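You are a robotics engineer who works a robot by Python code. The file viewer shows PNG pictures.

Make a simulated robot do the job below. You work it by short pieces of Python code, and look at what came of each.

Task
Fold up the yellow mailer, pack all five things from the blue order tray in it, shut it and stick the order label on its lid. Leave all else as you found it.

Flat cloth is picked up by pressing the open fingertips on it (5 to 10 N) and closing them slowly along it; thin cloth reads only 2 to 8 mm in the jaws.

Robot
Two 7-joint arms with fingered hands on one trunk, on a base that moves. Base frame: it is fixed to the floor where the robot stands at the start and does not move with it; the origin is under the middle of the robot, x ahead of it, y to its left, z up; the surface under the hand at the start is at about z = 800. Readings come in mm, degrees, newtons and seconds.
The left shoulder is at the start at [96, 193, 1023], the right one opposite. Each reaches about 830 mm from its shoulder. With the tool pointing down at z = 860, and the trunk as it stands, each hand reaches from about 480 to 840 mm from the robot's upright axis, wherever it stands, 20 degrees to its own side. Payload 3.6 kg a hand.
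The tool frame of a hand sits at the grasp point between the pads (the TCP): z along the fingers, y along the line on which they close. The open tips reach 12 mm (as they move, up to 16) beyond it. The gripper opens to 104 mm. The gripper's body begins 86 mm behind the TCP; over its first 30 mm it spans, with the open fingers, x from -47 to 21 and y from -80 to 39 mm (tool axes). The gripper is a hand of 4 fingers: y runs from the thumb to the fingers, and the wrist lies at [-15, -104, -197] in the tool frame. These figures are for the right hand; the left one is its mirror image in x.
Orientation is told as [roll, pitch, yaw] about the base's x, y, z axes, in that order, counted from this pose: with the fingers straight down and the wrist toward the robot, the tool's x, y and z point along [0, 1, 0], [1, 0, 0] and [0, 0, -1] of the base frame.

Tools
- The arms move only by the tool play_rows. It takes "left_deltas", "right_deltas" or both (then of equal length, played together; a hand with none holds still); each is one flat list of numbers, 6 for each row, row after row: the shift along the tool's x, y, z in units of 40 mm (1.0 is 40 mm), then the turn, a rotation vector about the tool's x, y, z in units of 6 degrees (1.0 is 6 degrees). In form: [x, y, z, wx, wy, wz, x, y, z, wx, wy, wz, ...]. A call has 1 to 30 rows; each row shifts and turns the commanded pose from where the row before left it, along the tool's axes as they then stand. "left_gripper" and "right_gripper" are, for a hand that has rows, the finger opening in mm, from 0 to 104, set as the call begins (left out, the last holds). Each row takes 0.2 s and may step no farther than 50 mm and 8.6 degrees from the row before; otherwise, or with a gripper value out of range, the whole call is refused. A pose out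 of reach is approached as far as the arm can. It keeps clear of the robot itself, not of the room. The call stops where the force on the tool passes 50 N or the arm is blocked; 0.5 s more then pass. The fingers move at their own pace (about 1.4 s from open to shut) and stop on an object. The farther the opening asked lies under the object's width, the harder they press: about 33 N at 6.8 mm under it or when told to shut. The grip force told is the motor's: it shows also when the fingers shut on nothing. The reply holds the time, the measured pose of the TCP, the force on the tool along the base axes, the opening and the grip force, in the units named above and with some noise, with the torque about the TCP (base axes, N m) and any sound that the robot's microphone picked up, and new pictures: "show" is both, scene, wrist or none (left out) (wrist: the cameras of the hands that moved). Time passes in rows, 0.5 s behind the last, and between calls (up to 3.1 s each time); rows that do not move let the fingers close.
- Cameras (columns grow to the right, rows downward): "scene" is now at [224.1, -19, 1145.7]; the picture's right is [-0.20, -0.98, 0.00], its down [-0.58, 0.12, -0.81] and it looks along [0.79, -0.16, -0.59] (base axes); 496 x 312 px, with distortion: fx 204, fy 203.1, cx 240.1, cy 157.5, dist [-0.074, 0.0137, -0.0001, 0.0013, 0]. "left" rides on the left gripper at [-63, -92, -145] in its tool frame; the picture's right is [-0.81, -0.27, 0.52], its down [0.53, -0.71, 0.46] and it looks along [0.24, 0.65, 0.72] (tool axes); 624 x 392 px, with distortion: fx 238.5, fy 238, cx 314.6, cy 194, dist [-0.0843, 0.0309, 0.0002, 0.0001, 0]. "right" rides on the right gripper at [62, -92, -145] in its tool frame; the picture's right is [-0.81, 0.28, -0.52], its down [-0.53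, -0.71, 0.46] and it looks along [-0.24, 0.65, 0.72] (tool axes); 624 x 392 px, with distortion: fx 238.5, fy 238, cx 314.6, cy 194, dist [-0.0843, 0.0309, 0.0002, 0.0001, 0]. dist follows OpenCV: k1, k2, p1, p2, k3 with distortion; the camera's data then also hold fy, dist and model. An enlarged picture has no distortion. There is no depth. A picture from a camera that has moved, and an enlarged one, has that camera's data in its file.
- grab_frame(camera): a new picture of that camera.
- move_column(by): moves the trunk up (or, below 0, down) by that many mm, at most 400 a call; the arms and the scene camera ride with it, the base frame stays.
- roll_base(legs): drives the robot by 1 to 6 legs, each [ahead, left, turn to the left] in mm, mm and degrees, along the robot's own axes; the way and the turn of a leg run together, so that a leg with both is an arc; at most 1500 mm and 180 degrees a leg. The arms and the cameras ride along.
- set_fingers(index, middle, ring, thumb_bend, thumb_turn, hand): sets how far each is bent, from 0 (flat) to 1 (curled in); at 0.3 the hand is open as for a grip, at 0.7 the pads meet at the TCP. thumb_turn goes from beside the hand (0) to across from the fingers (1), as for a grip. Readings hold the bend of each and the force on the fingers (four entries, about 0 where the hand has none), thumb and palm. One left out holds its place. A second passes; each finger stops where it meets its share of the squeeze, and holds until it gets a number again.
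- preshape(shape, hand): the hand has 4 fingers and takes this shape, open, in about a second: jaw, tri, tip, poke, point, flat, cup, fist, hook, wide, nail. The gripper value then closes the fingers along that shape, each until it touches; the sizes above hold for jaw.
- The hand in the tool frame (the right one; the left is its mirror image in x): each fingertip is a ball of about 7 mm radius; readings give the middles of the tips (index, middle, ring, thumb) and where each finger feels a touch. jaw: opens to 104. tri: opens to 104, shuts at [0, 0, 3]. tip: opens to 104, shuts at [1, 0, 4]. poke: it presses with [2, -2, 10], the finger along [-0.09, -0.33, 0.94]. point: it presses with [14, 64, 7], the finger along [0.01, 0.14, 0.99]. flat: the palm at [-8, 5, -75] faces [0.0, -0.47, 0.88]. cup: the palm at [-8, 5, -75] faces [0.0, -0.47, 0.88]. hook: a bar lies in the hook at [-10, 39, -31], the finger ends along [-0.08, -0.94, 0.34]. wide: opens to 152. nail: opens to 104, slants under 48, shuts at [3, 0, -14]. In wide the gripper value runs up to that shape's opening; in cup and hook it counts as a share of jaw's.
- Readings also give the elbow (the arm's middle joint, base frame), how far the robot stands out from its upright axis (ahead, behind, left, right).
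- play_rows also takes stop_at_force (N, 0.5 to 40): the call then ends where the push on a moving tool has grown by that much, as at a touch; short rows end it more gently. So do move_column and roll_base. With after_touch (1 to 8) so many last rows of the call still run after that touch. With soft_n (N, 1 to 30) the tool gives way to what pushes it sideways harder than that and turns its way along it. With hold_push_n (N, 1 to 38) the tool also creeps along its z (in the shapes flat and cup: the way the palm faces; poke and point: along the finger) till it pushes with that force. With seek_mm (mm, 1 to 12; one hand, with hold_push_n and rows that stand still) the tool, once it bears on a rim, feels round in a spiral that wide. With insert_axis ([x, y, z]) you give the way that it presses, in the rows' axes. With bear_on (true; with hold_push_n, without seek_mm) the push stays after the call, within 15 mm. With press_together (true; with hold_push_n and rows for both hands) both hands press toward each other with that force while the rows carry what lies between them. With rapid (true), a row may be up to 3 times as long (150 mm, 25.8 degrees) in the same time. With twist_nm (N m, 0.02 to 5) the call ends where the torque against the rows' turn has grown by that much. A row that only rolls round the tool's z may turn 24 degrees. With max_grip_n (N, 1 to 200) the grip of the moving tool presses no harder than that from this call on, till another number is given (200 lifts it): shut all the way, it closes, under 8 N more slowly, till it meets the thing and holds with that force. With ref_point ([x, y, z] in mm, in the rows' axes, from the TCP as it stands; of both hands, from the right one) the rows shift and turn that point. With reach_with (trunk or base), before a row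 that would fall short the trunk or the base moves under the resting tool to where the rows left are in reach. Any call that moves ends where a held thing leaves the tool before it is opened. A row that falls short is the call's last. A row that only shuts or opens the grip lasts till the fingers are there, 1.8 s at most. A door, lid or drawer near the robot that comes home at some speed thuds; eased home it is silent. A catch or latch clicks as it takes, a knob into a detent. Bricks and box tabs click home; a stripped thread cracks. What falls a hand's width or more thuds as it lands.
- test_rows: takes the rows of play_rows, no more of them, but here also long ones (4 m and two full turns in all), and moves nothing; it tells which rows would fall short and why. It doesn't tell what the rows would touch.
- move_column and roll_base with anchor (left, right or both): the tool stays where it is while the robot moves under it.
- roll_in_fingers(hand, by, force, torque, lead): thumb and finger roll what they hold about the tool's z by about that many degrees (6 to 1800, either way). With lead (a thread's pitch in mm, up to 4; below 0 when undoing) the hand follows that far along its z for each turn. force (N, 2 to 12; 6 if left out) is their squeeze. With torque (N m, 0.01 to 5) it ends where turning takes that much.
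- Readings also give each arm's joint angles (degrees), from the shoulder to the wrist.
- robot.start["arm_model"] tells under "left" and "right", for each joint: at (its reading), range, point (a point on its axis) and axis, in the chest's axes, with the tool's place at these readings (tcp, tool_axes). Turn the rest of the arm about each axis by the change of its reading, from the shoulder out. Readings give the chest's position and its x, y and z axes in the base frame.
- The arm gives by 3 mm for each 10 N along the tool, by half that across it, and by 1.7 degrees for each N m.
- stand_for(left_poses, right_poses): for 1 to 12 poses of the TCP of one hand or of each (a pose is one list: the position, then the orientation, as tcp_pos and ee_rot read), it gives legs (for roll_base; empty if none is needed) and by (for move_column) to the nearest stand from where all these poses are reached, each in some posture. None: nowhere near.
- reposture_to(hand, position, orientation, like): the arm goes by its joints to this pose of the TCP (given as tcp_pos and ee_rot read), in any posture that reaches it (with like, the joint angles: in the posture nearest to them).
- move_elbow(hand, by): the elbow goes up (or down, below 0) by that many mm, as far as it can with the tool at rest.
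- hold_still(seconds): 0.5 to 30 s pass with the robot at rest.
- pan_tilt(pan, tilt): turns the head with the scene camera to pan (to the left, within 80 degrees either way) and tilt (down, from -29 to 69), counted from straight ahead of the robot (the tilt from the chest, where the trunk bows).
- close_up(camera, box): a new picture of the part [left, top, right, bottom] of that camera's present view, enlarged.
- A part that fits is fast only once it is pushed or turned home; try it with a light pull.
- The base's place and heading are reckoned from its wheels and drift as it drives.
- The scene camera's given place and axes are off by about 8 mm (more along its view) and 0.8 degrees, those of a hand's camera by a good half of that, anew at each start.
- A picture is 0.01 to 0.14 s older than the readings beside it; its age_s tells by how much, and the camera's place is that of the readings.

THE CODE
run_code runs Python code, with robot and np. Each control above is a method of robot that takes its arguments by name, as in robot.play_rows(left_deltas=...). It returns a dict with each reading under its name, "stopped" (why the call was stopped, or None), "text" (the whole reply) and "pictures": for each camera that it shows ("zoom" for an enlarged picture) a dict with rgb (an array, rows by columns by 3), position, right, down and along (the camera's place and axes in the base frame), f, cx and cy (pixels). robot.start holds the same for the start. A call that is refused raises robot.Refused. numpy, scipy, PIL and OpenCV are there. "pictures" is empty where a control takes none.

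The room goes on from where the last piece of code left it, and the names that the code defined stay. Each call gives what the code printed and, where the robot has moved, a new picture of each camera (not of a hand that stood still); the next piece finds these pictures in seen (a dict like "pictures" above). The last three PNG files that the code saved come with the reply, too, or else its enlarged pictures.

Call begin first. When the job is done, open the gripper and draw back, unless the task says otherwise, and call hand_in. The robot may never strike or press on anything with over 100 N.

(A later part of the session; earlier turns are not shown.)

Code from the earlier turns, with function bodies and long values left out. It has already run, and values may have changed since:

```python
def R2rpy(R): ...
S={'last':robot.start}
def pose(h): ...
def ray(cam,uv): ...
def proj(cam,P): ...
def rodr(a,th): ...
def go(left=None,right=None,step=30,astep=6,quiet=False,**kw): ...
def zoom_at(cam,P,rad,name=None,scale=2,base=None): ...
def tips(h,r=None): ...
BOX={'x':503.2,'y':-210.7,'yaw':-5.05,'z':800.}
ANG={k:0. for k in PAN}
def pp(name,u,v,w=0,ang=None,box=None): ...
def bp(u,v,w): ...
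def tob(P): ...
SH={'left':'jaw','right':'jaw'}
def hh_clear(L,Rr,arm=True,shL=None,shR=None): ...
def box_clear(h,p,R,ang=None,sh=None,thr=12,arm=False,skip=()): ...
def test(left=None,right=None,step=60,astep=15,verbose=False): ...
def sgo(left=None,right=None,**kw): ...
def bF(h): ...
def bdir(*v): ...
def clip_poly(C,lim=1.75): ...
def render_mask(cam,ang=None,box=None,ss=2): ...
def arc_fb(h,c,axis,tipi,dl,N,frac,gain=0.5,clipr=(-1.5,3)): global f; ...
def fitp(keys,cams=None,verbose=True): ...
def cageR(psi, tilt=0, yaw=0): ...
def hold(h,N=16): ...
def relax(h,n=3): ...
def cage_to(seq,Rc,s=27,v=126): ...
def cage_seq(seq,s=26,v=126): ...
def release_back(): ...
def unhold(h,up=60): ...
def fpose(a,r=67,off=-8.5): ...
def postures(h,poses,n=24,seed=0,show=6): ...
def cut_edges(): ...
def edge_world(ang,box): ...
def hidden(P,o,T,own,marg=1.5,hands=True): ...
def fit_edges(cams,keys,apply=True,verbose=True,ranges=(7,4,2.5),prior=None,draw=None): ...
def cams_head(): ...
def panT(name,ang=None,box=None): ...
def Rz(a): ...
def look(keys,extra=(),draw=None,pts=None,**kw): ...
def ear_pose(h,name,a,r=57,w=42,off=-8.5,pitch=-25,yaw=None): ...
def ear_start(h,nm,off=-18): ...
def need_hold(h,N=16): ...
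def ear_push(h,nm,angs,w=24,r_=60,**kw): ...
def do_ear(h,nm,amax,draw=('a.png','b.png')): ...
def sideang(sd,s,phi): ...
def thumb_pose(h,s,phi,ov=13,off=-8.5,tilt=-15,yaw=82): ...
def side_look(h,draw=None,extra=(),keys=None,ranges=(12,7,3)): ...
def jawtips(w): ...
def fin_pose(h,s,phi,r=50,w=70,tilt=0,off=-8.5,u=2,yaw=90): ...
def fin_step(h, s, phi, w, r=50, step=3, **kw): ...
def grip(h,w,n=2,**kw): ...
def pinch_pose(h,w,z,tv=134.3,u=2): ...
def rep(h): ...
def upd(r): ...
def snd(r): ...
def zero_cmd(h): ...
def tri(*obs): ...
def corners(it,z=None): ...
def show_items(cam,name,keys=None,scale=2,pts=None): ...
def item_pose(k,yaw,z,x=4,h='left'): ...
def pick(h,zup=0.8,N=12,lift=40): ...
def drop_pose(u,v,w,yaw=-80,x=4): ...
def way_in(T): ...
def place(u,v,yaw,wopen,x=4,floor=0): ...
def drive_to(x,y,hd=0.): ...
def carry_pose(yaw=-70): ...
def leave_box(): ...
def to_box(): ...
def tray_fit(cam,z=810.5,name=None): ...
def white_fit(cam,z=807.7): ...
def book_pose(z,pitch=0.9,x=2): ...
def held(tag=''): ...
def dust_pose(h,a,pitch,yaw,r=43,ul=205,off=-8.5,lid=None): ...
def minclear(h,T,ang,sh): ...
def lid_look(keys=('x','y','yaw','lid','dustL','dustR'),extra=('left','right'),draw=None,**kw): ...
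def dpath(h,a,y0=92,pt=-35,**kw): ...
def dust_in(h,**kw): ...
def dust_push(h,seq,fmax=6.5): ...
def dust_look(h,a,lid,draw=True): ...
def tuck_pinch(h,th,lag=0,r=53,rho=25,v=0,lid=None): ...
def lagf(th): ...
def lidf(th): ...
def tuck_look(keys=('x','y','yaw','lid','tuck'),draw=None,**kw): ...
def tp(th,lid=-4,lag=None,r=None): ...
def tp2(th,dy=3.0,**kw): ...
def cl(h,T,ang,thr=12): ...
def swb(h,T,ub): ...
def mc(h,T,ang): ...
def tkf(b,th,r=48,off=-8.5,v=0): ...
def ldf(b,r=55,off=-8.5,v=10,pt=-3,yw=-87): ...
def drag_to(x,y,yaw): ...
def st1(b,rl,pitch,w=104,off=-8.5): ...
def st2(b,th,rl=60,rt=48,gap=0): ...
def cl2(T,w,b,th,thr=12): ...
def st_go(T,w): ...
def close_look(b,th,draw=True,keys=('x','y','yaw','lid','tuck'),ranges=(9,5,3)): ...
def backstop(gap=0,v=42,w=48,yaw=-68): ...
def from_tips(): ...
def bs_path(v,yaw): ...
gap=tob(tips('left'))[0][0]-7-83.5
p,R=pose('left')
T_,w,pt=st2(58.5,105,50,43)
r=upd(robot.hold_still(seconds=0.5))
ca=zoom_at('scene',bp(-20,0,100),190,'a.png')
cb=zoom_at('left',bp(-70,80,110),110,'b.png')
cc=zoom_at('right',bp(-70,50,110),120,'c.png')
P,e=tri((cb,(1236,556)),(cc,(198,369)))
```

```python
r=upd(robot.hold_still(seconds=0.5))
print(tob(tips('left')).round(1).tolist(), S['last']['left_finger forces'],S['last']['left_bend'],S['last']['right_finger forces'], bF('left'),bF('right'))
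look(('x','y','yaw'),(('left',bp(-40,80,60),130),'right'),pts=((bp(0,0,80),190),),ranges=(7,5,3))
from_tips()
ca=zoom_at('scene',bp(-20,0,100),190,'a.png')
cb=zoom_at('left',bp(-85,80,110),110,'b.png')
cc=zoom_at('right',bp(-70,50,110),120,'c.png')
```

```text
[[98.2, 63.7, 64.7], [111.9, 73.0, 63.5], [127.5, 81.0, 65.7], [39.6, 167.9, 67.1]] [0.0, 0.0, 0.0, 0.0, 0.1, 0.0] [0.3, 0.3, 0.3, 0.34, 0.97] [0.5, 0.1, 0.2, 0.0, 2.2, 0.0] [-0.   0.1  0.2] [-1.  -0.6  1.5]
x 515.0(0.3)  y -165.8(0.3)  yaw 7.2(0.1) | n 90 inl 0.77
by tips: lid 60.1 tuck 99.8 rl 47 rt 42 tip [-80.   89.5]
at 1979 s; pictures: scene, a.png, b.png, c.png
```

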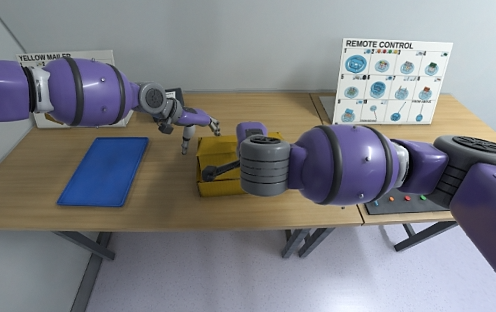

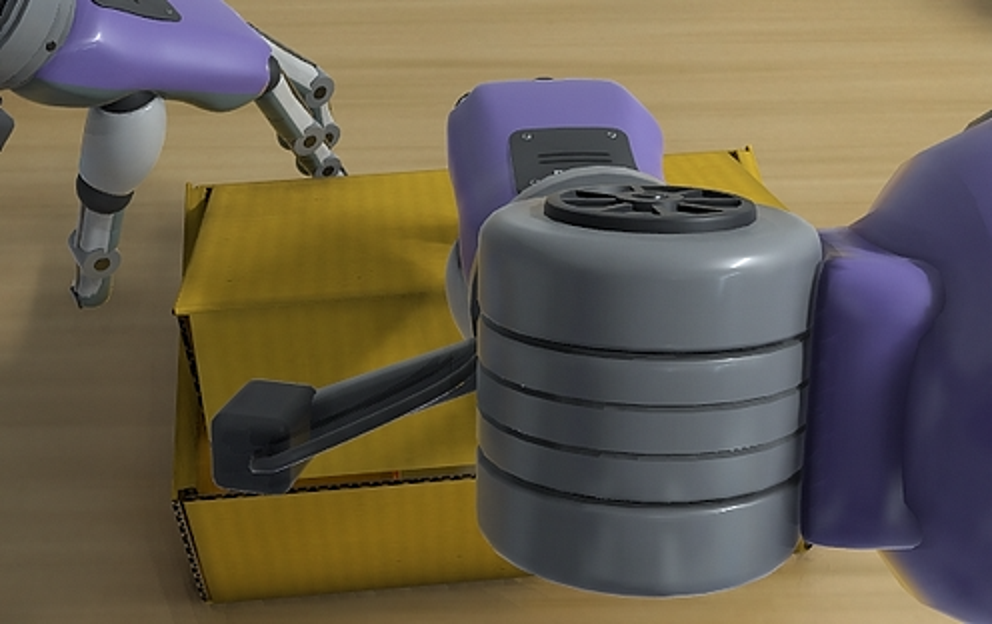

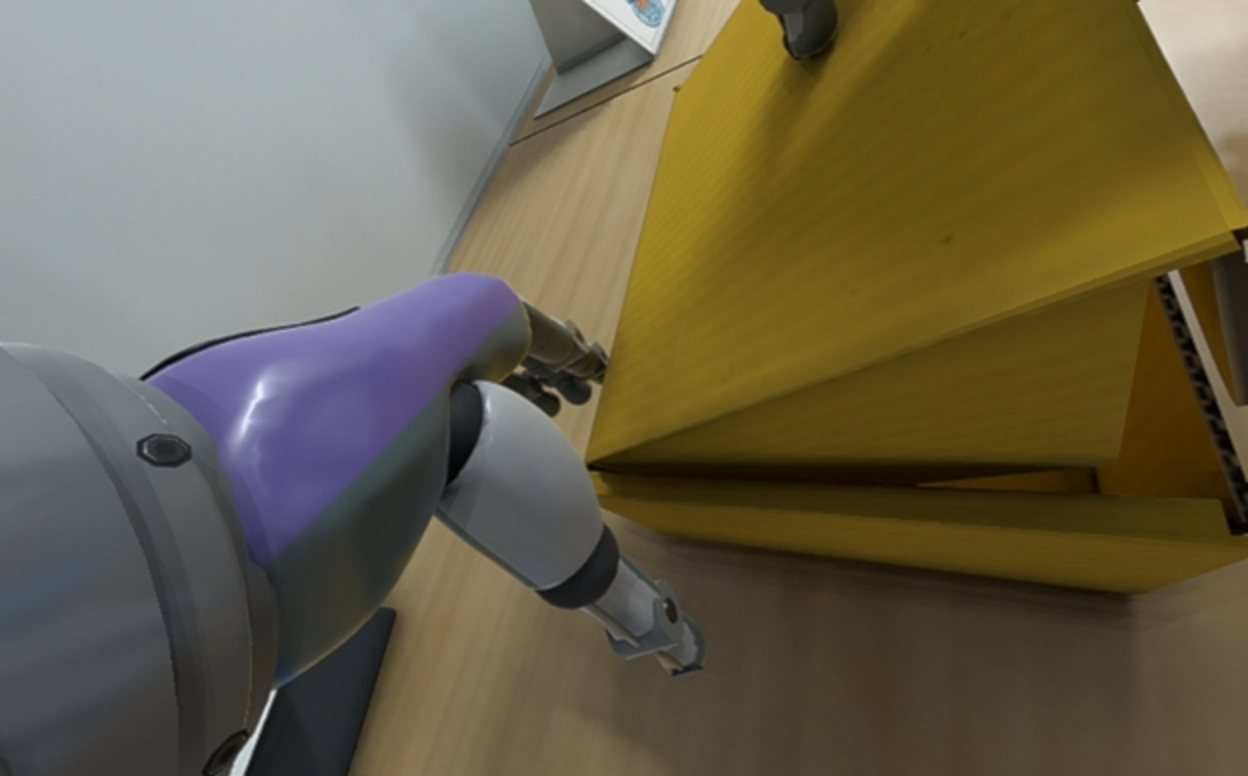

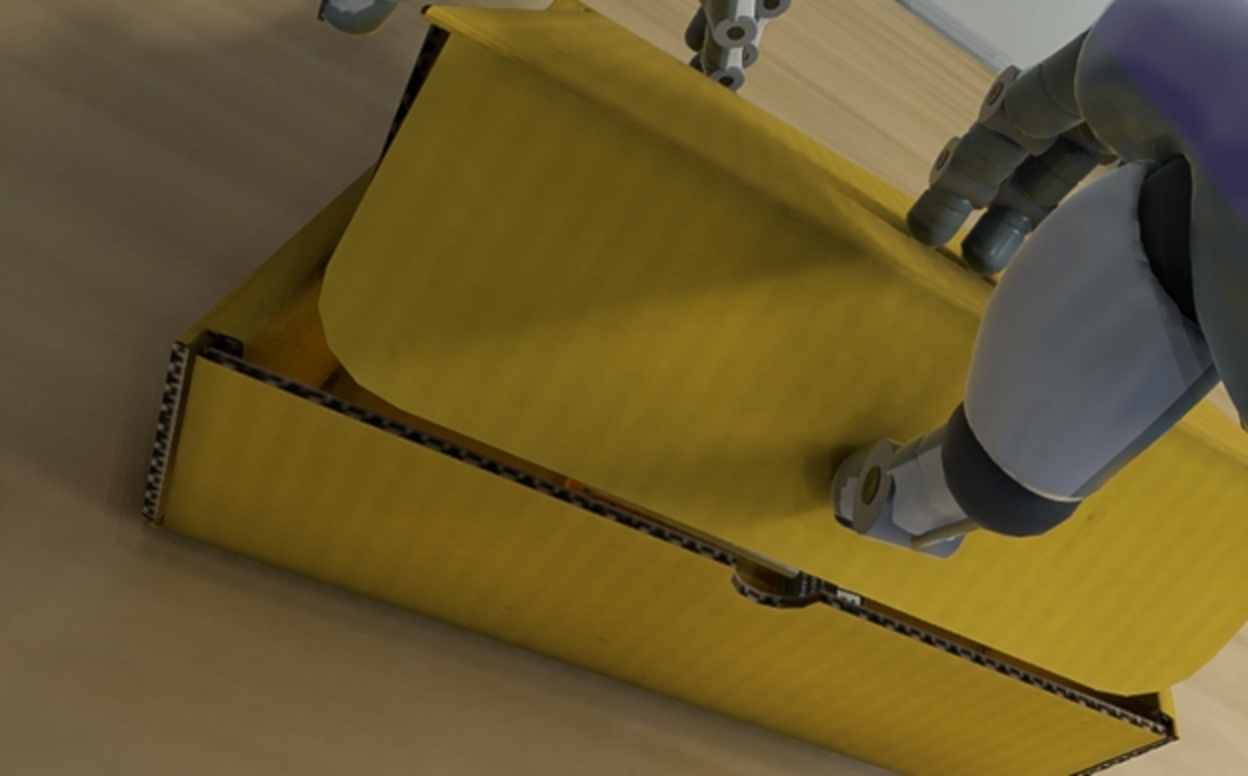

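```python
def line_pt(c,uv,v):
    # ray -> (u,w) direction in box frame
    o=tob(c['position']); d=ray(c,(np.array(uv,float)+.5)/2-.5)[0]@Rz(BOX['yaw']); return o[[0,2]],d[[0,2]]/np.linalg.norm(d[[0,2]])
def th_from(c,uv,b,u=390,off=-1.5):
    o,d=line_pt(c,uv,0); ths=np.arange(80,125,0.25); e=[]
    for th in ths:
        q=tob(pp('tuck',u,0,off,{'lid':b,'tuck':th}))[[0,2]]-o; e.append(abs(q[0]*d[1]-q[1]*d[0]))
    i=int(np.argmin(e)); return ths[i],round(e[i],2),tob(pp('tuck',u,0,off,{'lid':b,'tuck':ths[i]}))[[0,2]]
def isect(a,b):
    t=np.linalg.solve(np.c_[a[1],-b[1]],b[0]-a[0]); return a[0]+t[0]*a[1]
P,e=tri((ca,(175,311)),(cb,(1240,238)),(cc,(427,12))); q=tob(P); print('lidcorner',q,e,'beta',90-np.degrees(np.arctan2(q[2]-77.5,81.3-q[0])))
for b in (59,60,61):
    print(b,th_from(cc,(360,388),b),th_from(cc,(1130,695),b),th_from(ca,(400,471),b))
print('tip',isect(line_pt(cc,(570,476),0),line_pt(ca,(400,471),0)))
print('wall outer',isect(line_pt(cc,(570,503),0),line_pt(ca,(400,485),0)))
for c,uv in ((cc,(570,503)),(ca,(400,485)),(cc,(570,491)),(ca,(400,479))):
    o,d=line_pt(c,uv,0); print(o, o+d*(79-o[1])/d[1])
```

```text
lidcorner [-57.5 113.4 157.9] 0.7297065925595955 beta 59.91642042592255
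59 (np.float64(97.5), np.float64(0.02), array([-83.7,  94.4])) (np.float64(97.5), np.float64(0.06), array([-83.7,  94.4])) (np.float64(94.0), np.float64(0.06), array([-87.7,  96.3]))
60 (np.float64(99.75), np.float64(0.09), array([-81.4,  90.4])) (np.float64(99.5), np.float64(0.03), array([-81.6,  90.5])) (np.float64(96.75), np.float64(0.05), array([-84.8,  91.8]))
61 (np.float64(101.5), np.float64(0.03), array([-79.5,  86.9])) (np.float64(101.5), np.float64(0.05), array([-79.5,  86.9])) (np.float64(99.25), np.float64(0.06), array([-82.1,  87.8]))
tip [-74.   75.9]
wall outer [-76.4  70. ]
[-175.3  253.7] [-81.2  79. ]
[-371.4  516.7] [-82.3  79. ]
[-175.3  253.7] [-78.8  79. ]
[-371.4  516.7] [-79.7  79. ]
at 1979 s; pictures: none, as the robot has not moved
```

```python
r=upd(robot.set_fingers(hand='left',index=0.3,middle=0.3,ring=0.3,thumb_bend=0.34))
print(tob(tips('left')).round(1).tolist(),S['last']['left_shape'])
p,R=pose('left')
for dv in (-15,-30,-45):
    q=p+Rz(BOX['yaw'])@np.array([0,dv,0]); print(dv,test(left=(q,R)),box_clear('left',q,R,sh=104.,arm=True))
```

```text
[[97.9, 63.5, 64.7], [111.7, 72.8, 63.5], [127.2, 80.7, 65.7], [41.1, 161.8, 64.9]] fingers
-15 True [('back', 'index', 6), ('back', 'indextip', 7), ('lid', 'index', 5), ('lid', 'indextip', 7)]
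left hand would fall short: row 1 (row 1: joint 1, 2 at its end (1 is at the shoulder); short by 8.0 mm and 0.0 degrees; another posture of the arm reaches the last pose; with reach_with the robot looks for a place from which the rows are in reach)
left 
-30 False [('back', 'index', 6), ('back', 'indextip', 7), ('lid', 'index', 5), ('lid', 'indextip', 7), ('lid', 'thumb', 0), ('dustL', 'thumb', 1), ('dustL', 'thumbtip', 11), ('earBL', 'thumb', 6), ('earBL', 'thumbtip', 4), ('sideL', 'thumb', 0), ('sideL', 'thumbtip', 0), ('stripL', 'thumb', 0), ('stripL', 'thumbtip', -1), ('innerL', 'thumb', 4), ('innerL', 'thumbtip', 4)]
left hand would fall short: row 1 (row 1: joint 1, 2 at its end (1 is at the shoulder); short by 23.0 mm and 0.0 degrees; another posture of the arm reaches the last pose; with reach_with the robot looks for a place from which the rows are in reach)
left 
-45 False [('back', 'index', 6), ('back', 'indextip', 7), ('lid', 'index', 5), ('lid', 'indextip', 7), ('lid', 'thumb', -10), ('lid', 'thumbtip', 9), ('dustL', 'thumb', -12), ('dustL', 'thumbtip', -4), ('earBL', 'thumb', 2), ('earBL', 'thumbtip', -8), ('sideL', 'thumb', 0), ('sideL', 'thumbtip', -6), ('stripL', 'thumb', -2), ('stripL', 'thumbtip', -8), ('innerL', 'thumb', -3), ('innerL', 'thumbtip', -9)]
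at 1982 s; pictures: scene
```

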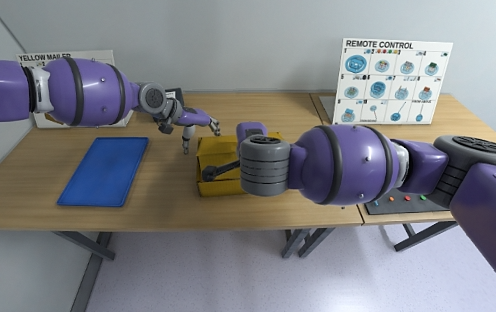

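```python
p,R=pose('left'); q=p+Rz(BOX['yaw'])@np.array([0,-12,0])
sgo(left=(q,R),step=4,quiet=True); print(tob(tips('left'))[0],S['last']['left_finger forces'])
for i in range(8):
    if S['last']['left_finger forces'][0]>0.4: break
    d=Rz(BOX['yaw'])@np.array([-1.2,0,0]); R=pose('left')[1]
    r=upd(robot.play_rows(left_deltas=list(map(float,np.r_[R.T@d/40,0,0,0]))))
    print(tob(tips('left'))[0],S['last']['left_finger forces'])
r=upd(robot.hold_still(seconds=2)); print(tob(tips('left'))[0],S['last']['left_finger forces'],S['last']['left_bend'])
from_tips()
```

```text
[97.  54.2 65.4] [0.0, 0.1, 0.0, 0.0, 0.0, 0.1]
[94.7 52.7 64.4] [0.2, 0.0, 0.1, 0.0, 0.0, 0.0]
[92.8 53.3 65.6] [0.8, 0.0, 0.0, 0.0, 0.0, 0.0]
[93.8 53.4 65.8] [2.8, 0.0, 0.0, 0.0, 0.0, 0.0] [0.31, 0.3, 0.3, 0.36, 0.97]
by tips: lid 60.0 tuck 100.3 rl 47 rt 42 tip [-79.3  89.6]
at 1986 s; pictures: scene, left
```

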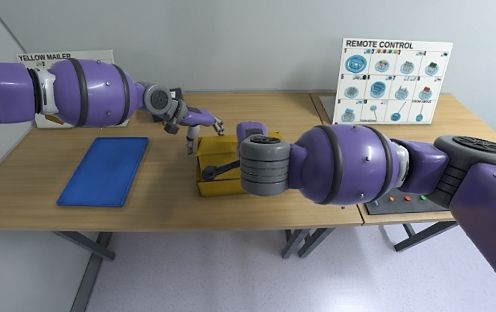

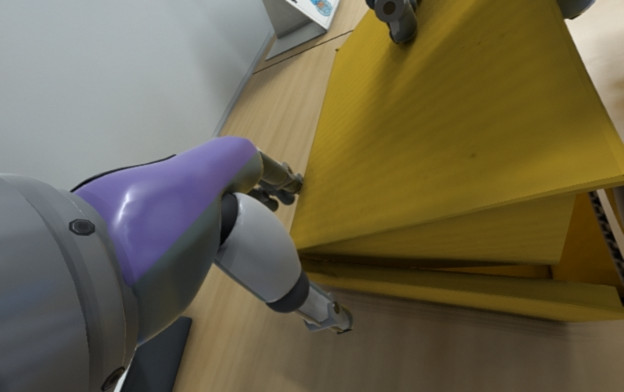

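```python
def state(draw=True):
    r=upd(robot.hold_still(seconds=0.5))
    look(('x','y','yaw'),(('left',bp(-40,80,60),130),'right'),pts=((bp(0,0,80),190),),ranges=(7,5,3))
    print('L',tob(tips('left'))[0].round(1), S['last']['left_finger forces'][:5],S['last']['left_bend'],'R',S['last']['right_finger forces'][:5], bF('left'),bF('right'))
    o=from_tips(); ANG['lid'],ANG['tuck']=o[:2]
    global ca,cb,cc
    if draw:
        ca=zoom_at('scene',bp(-20,0,100),190,'a.png')
        cb=zoom_at('left',bp(-85,80,110),110,'b.png')
        cc=zoom_at('right',bp(-70,50,110),120,'c.png')
    return o
state()
```

```text
x 514.8(0.3)  y -165.6(0.3)  yaw 7.3(0.1) | n 84 inl 0.80
L [95.8 51.9 66.6] [0.6, 0.0, 0.0, 0.0, 0.0] [0.29, 0.3, 0.3, 0.36, 0.97] R [0.5, 0.0, 0.3, 0.1, 2.2] [ 0.6 -0.1  0.3] [-2.1 -0.1  1.6]
by tips: lid 60.0 tuck 100.4 rl 47 rt 42 tip [-79.2  89.7]
at 1987 s; pictures: scene, left, a.png, b.png, c.png
```

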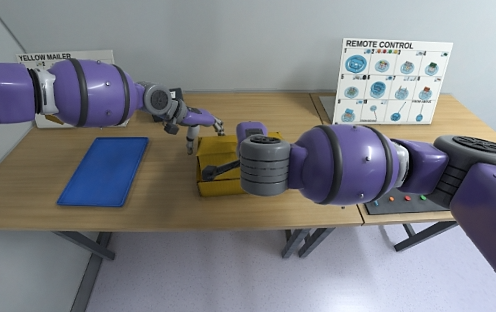

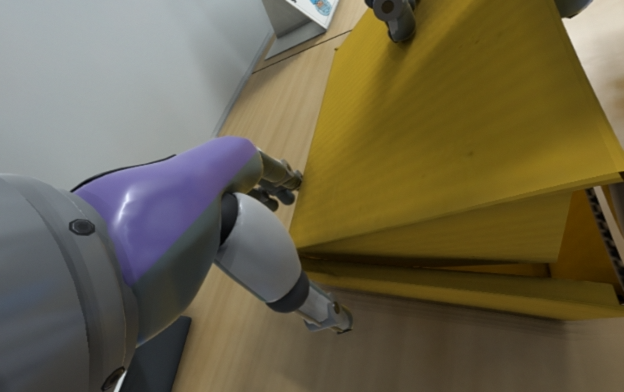

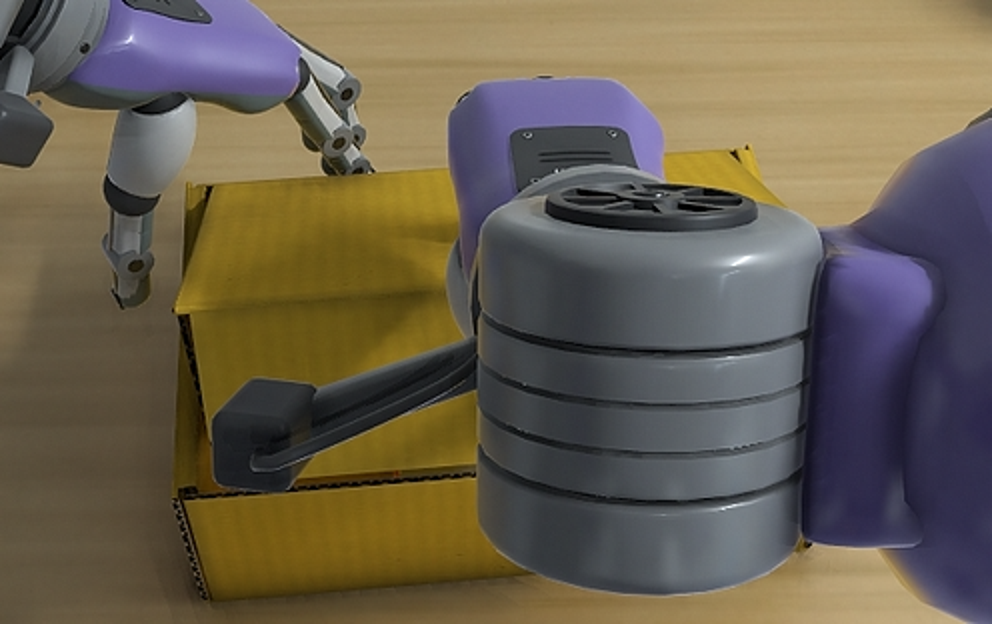

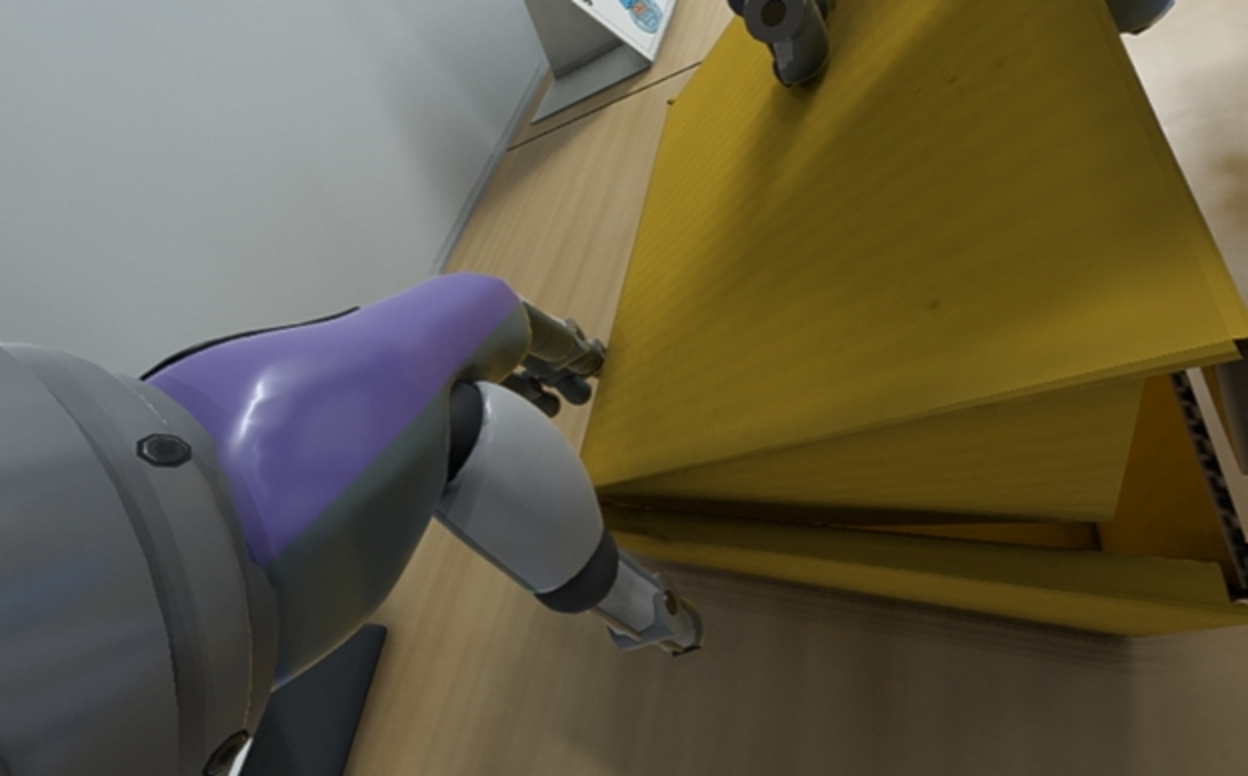

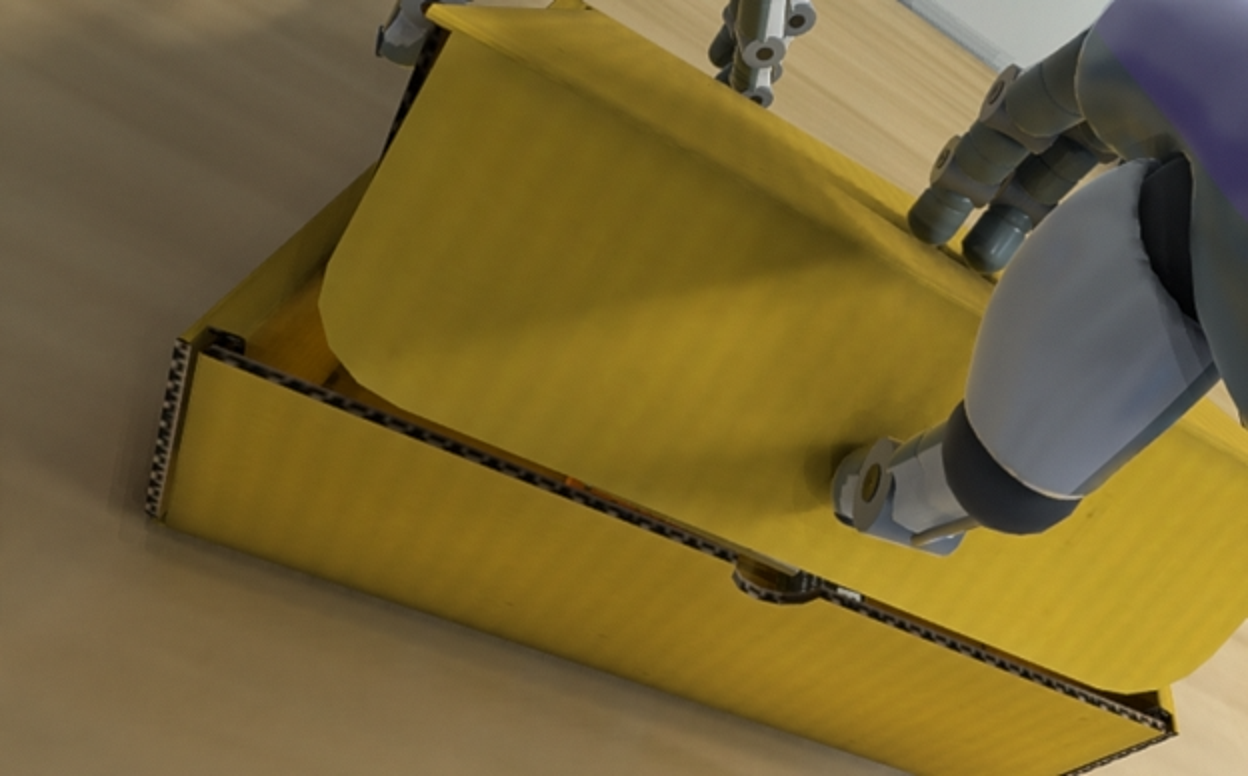

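```python
def st3(b,th,rl,base=None):
    p,R,t=base or (*pose('right'),tob(tips('right')))
    Pf0=t[:2].mean(0); Pt0=t[3]; L=np.linalg.norm((Pf0-Pt0)[[0,2]]); A={'lid':b,'tuck':th}
    Pf=tob(pp('lid',318-rl,0,-8.5,A)); best=None
    for rt in np.arange(15,72,0.1):
        Pt=tob(pp('tuck',318+rt,0,-8.5,A)); e=abs(np.linalg.norm((Pf-Pt)[[0,2]])-L)
        if best is None or e<best[0]: best=(e,rt,Pt)
    _,rt,Pt=best; a0=np.arctan2(*(Pf0-Pt0)[[2,0]]); a1=np.arctan2(*(Pf-Pt)[[2,0]])
    Rb=Rz(BOX['yaw']); dR=rodr(Rb@np.array([0,-1.,0]),a1-a0)
    Pt[1]=Pt0[1]; W0=bp(*Pt0); W1=bp(*Pt)
    return (W1+dR@(p-W0),dR@R),rt
base=(*pose('right'),tob(tips('right')))
for b,th,rl in ((59.5,104,49),(59.5,107,50),(62,107,50),(65,106,50),(68,105,50),(70,104,50)):
    T_,rt=st3(b,th,rl,base); print(b,th,round(rt,1),(T_[0]-base[0]).round(1),R2rpy(T_[1]).round(1),tob(pp('tuck',390,0,-1.5,{'lid':b,'tuck':th})).round(1),cl2(T_,53,b,th,5),test(right=T_))
T1,_=st3(59.5,104,49,base); T2,_=st3(59.5,107.5,50,base)
sgo(right=[T1,T2],step=1.5,astep=1,quiet=True)
state()
```

```text
59.5 104 46.0 [ 2.1  0.3 -1.7] [  0.2 -20.2   3.4] [-76.2   0.   90.1] [('lid', 'indextip', 1), ('lid', 'middletip', 1), ('lid', 'ringtip', 4), ('tuck', 'thumbtip', -3)] True
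59.5 107 48.0 [ 3.2  0.4 -3.4] [  0.4 -22.3   3.4] [-72.6   0.   89.1] [('lid', 'indextip', 1), ('lid', 'middletip', 1), ('lid', 'ringtip', 3), ('tuck', 'thumbtip', -3)] True
62 107 48.0 [ 1.   0.1 -8.7] [  0.6 -24.8   3.3] [-72.9   0.   82.4] [('lid', 'indextip', 1), ('lid', 'middletip', 1), ('lid', 'ringtip', 3), ('tuck', 'thumbtip', -3)] True
65 106 47.0 [ -1.5  -0.2 -14.7] [  0.7 -26.6   3.2] [-74.1   0.   74.5] [('lid', 'indextip', 1), ('lid', 'middletip', 1), ('lid', 'ringtip', 4), ('tuck', 'thumbtip', -3)] True
68 105 45.9 [ -3.8  -0.5 -20.6] [  0.9 -28.4   3.2] [-74.9   0.   66.5] [('lid', 'indextip', 1), ('lid', 'middletip', 1), ('lid', 'ringtip', 4), ('tuck', 'thumbtip', -3)] True
70 104 44.9 [ -5.2  -0.7 -24.6] [  0.9 -29.3   3.1] [-75.7   0.   61.2] [('lid', 'indextip', 1), ('lid', 'middletip', 1), ('lid', 'ringtip', 4), ('tuck', 'thumbtip', -3)] True
NOTE ['stopped in row 5 (right hand): the held thing left the tool; the commanded pose is now the measured one']
x 516.4(0.4)  y -164.4(0.3)  yaw 8.9(0.1) | n 94 inl 0.57
L [93.1 52.3 65.2] [4.8, 0.0, 0.1, 0.1, 0.0] [0.32, 0.3, 0.3, 0.36, 0.97] R [0.1, 0.0, 0.0, 0.0, 3.3] [ 1.7 -0.1  0.9] [-2.2 -0.7  1.2]
by tips: lid 59.4 tuck 103.9 rl 46 rt 43 tip [-74.9  89.8]
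at 1991 s; pictures: scene, left, a.png, b.png, c.png
```

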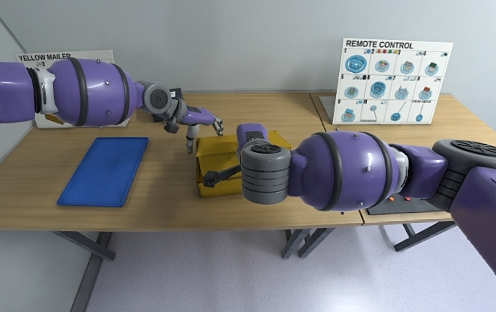

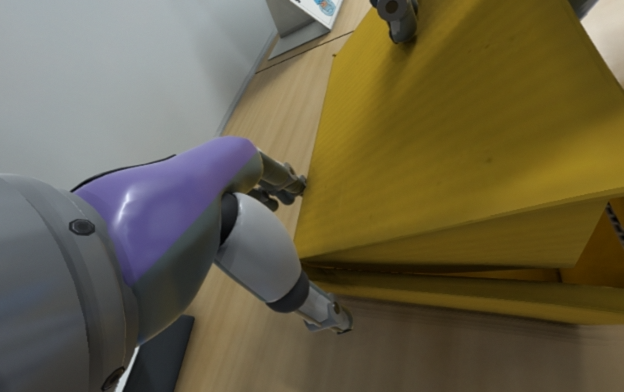

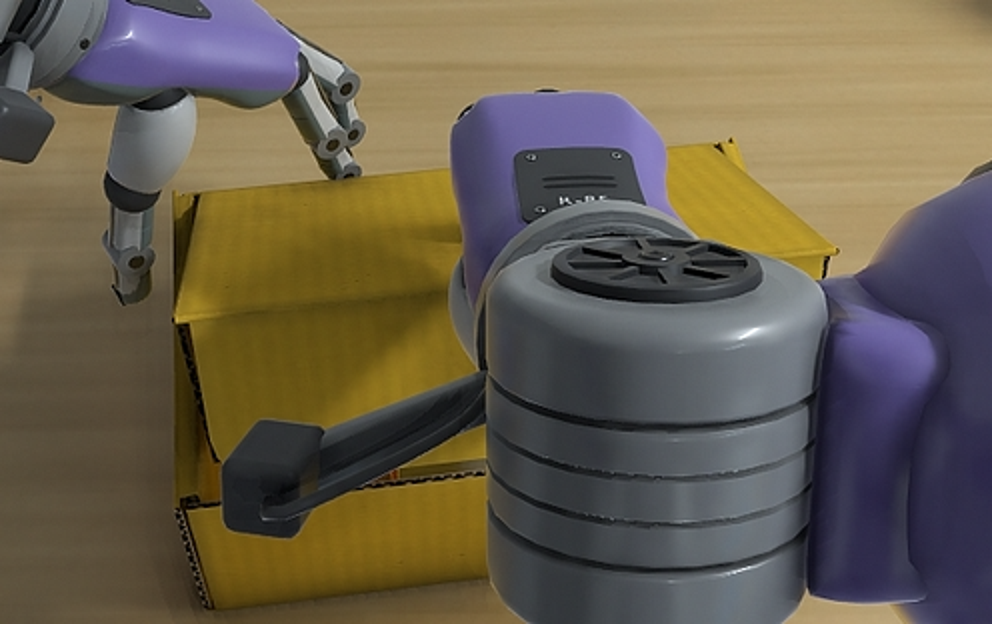

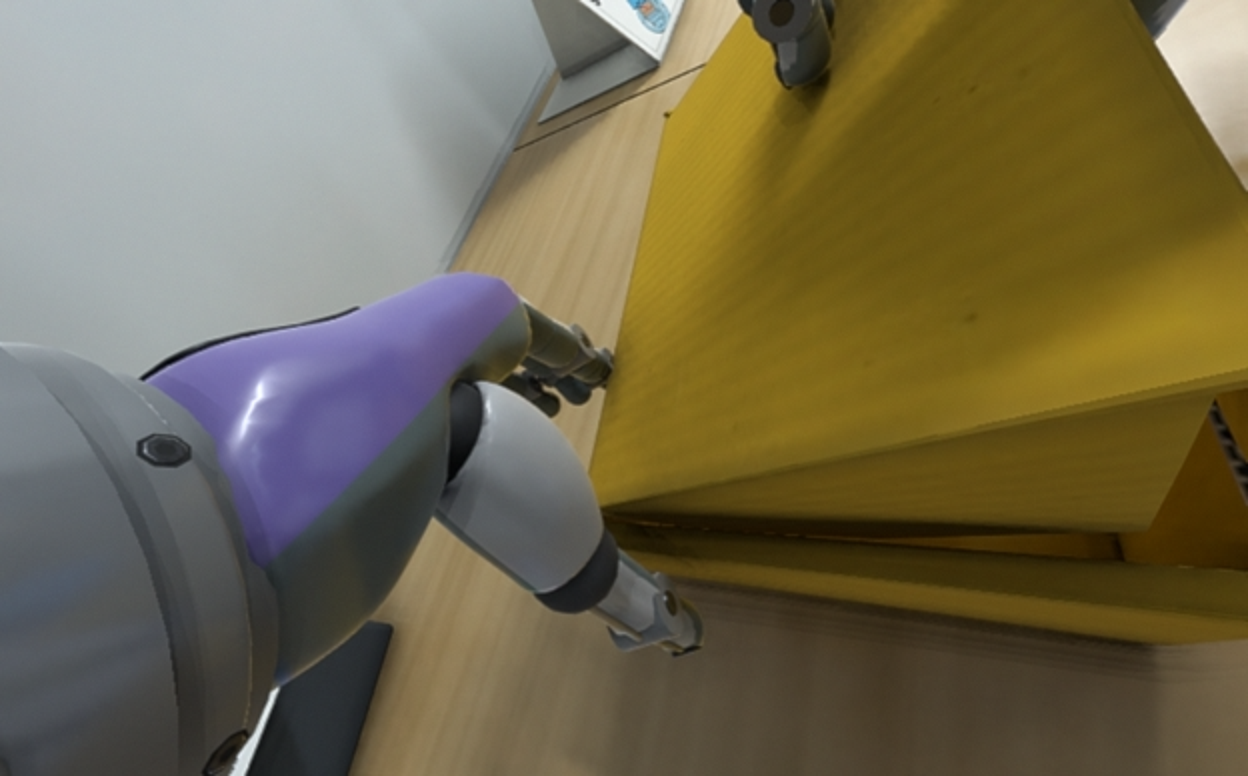

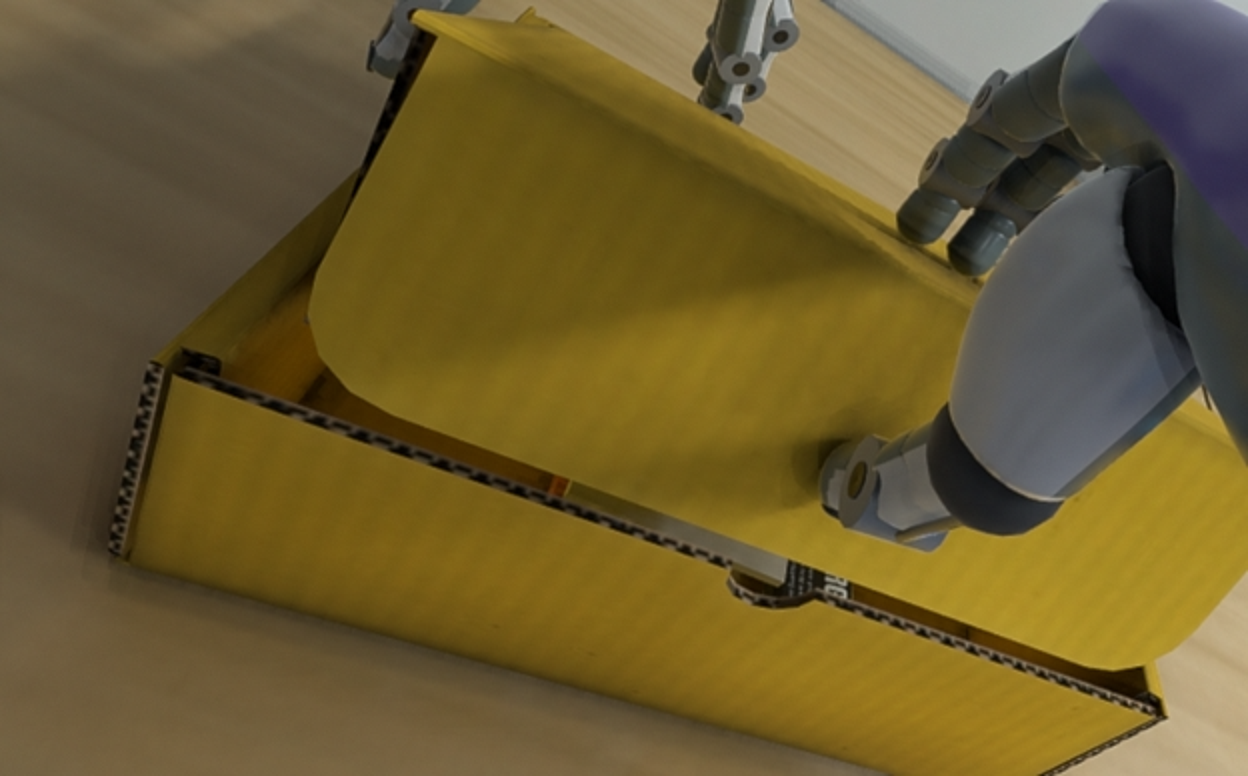

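```python
b,th,rl,rt=state(False)
base=(*pose('right'),tob(tips('right')))
W=[st3(bb,tt,49,base)[0] for bb,tt in ((60,107),(62,107.5),(64,107),(66,107),(68,106))]
assert test(right=W)
for T_ in W:
    for k in range(2):
        r=go(right=T_,step=2.5,astep=1.5,quiet=True)
        if not r['stopped']: break
    from_tips(); print('  ',S['last']['right_finger forces'][:5],bF('right'),S['last']['left_finger forces'][0])
    if bF('right')[2]>6: break
state()
```

```text
x 518.8(0.3)  y -161.7(0.3)  yaw 9.3(0.1) | n 83 inl 0.78
L [99.  43.2 67.3] [0.0, 0.0, 0.1, 0.1, 0.0] [0.25, 0.3, 0.3, 0.36, 0.97] R [0.1, 0.2, 0.0, 0.0, 2.1] [ 1.2 -1.   0.6] [-2.   0.4  1.4]
by tips: lid 60.1 tuck 99.3 rl 43 rt 43 tip [-80.5  89.8]
by tips: lid 59.9 tuck 108.9 rl 49 rt 46 tip [-68.9  87.1]
   [0.0, 0.1, 0.0, 0.0, 3.4] [-2.8 -1.   1.5] 0.7
by tips: lid 61.2 tuck 110.0 rl 49 rt 47 tip [-67.6  83.6]
   [0.3, 0.6, 0.0, 0.0, 1.9] [-0.5 -0.6  1.4] 0.3
by tips: lid 62.2 tuck 108.8 rl 48 rt 49 tip [-69.2  81.2]
   [0.7, 4.2, 0.6, 0.0, 2.8] [1.  2.2 7.5] 0.0
x 524.4(0.3)  y -156.3(0.4)  yaw 13.3(0.1) | n 60 inl 0.63
L [97.  36.4 66.9] [0.0, 0.1, 0.1, 0.0, 0.0] [0.29, 0.3, 0.3, 0.36, 0.97] R [0.8, 6.6, 0.5, 0.1, 3.1] [-0.3  0.2  0.1] [2.4 1.7 7.5]
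by tips: lid 63.8 tuck 101.1 rl 41 rt 46 tip [-78.7  78.7]
at 2000 s; pictures: scene, right, left, a.png, b.png, c.png
```

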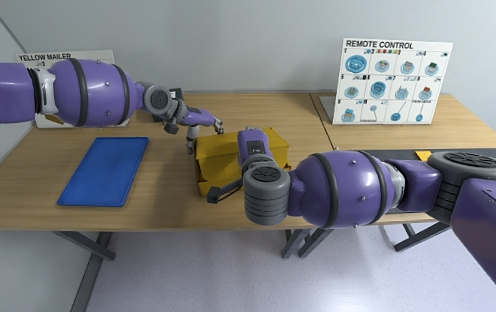

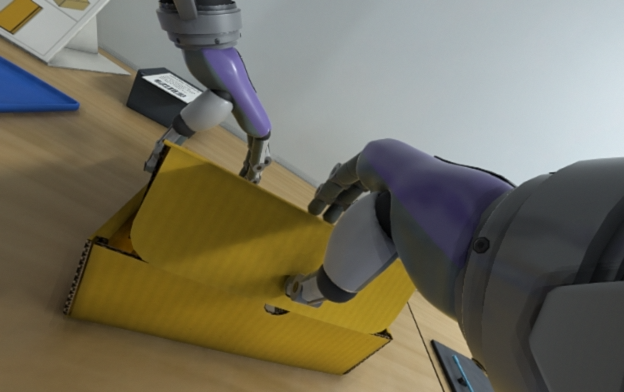

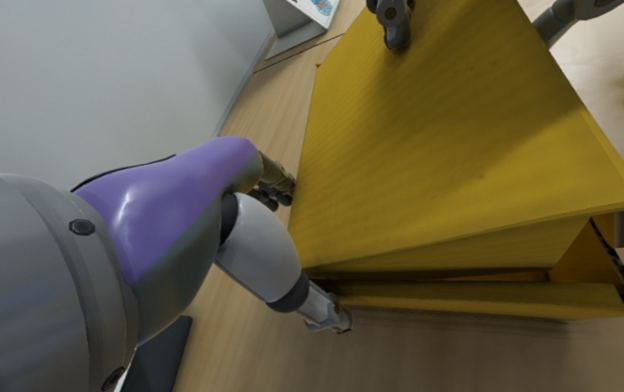

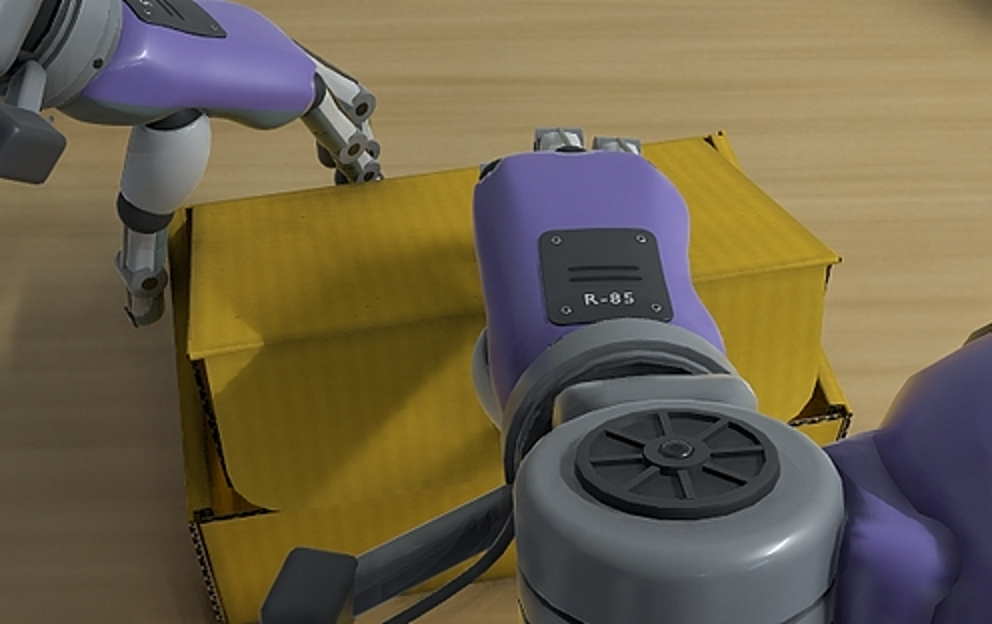

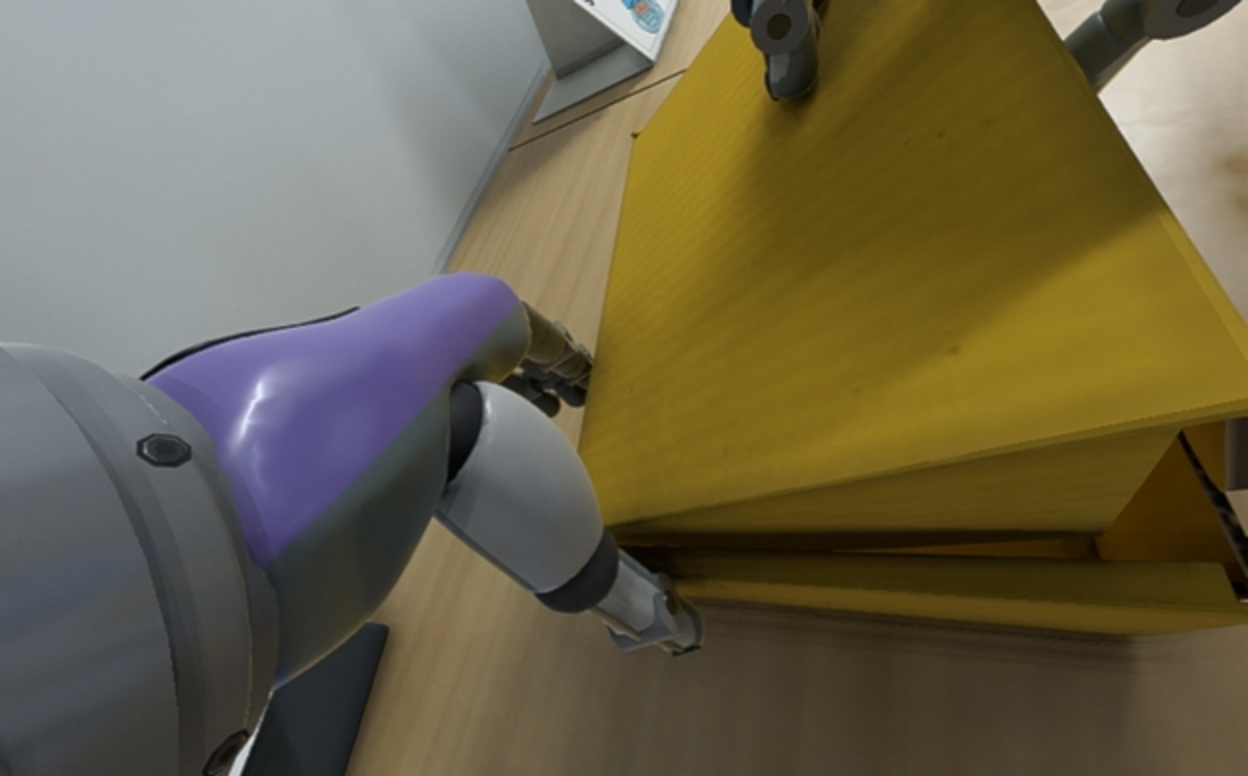

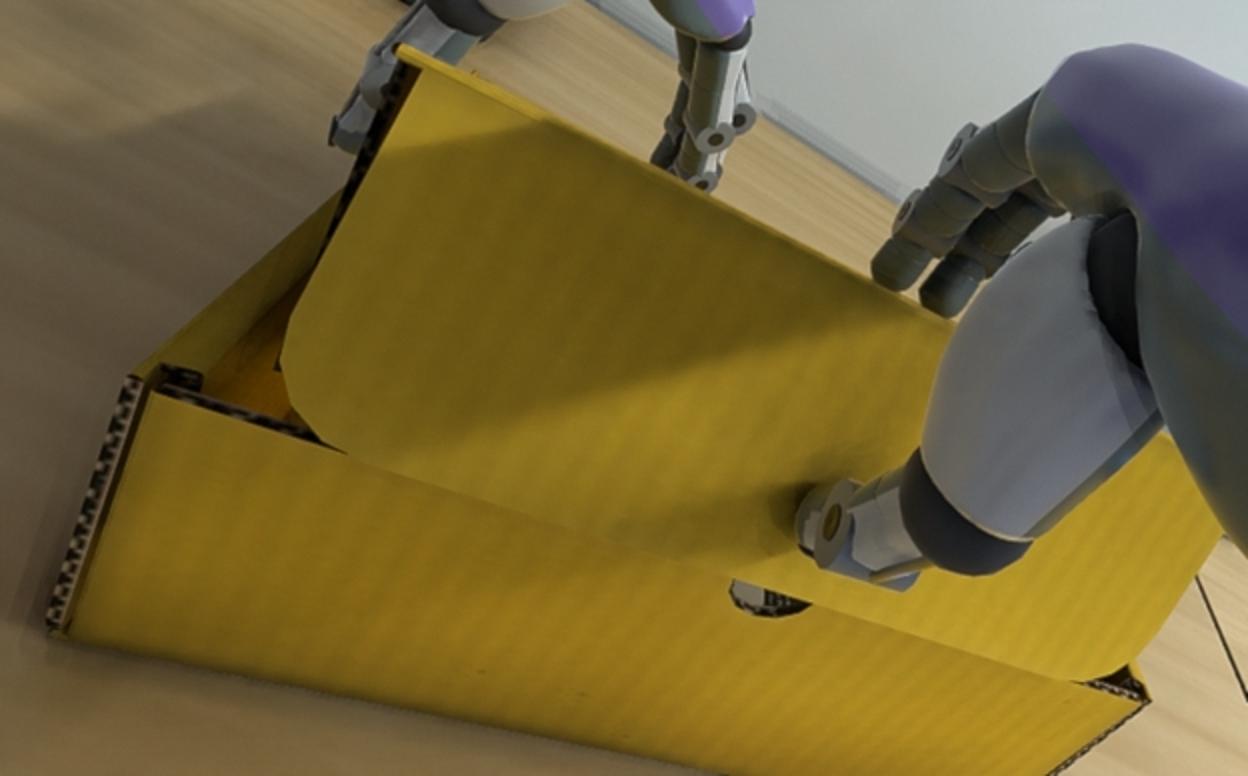

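```python
print(tob(tips('left')).round(1))
p,R=pose('left'); Rb=Rz(BOX['yaw'])
W=[(p+Rb@np.array([7,14,6]),R),(p+Rb@np.array([8,45,45]),R)]
for q in W: print(box_clear('left',*q,sh=104.,arm=True), hh_clear(q,pose('right'),shL=104.,shR=53.))
sgo(left=W,step=6,quiet=True)
print(tob(tips('left')).round(1),S['last']['left_finger forces'])
state(False)
R=pose('right')[1]
r=upd(robot.play_rows(right_deltas=[0,1.4/40,0,0,0,0]*2+[0]*6,right_gripper=49.0,max_grip_n=10)); SH['right']=49.
print(S['last']['right_grip_width'],S['last']['right_finger forces'],bF('right'))
state()
```

```text
[[ 97.1  36.3  66.9]
 [106.2  43.   64.3]
 [121.   49.7  66.2]
 [ 44.4 139.2  65.2]]
[('back', 'index', 7), ('back', 'indextip', 6), ('lid', 'index', 7), ('lid', 'indextip', 6)] (111.0, 'index', 'indextip')
[] (130.3, 'index', 'indextip')
[[103.1  81.2 111.7]
 [112.3  87.9 109.1]
 [127.1  94.6 111. ]
 [ 50.5 184.1 110. ]] [0.0, 0.0, 0.1, 0.1, 0.0, 0.1]
x 526.6(0.3)  y -155.8(0.4)  yaw 13.8(0.1) | n 80 inl 0.61
L [101.8  80.8 111.7] [0.1, 0.1, 0.1, 0.0, 0.2] [0.29, 0.3, 0.3, 0.36, 0.97] R [0.5, 9.4, 0.1, 0.0, 5.6] [ 0.2 -0.1  0.3] [2.  1.9 7.8]
by tips: lid 64.1 tuck 98.0 rl 39 rt 47 tip [-82.5  79.1]
54.7 [2.0, 2.8, 1.3, 0.0, 6.1, 0.1] [-2.9  1.3  6.1]
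x 526.0(0.3)  y -155.9(0.3)  yaw 13.6(0.1) | n 82 inl 0.63
L [101.8  80.7 111.9] [0.1, 0.0, 0.0, 0.0, 0.0] [0.29, 0.3, 0.3, 0.36, 0.97] R [2.1, 2.7, 1.4, 0.0, 6.1] [-0.   0.1 -0.1] [-2.7  1.2  6.2]
by tips: lid 64.4 tuck 99.1 rl 40 rt 44 tip [-81.1  77.8]
at 2008 s; pictures: scene, left, a.png, b.png, c.png
```

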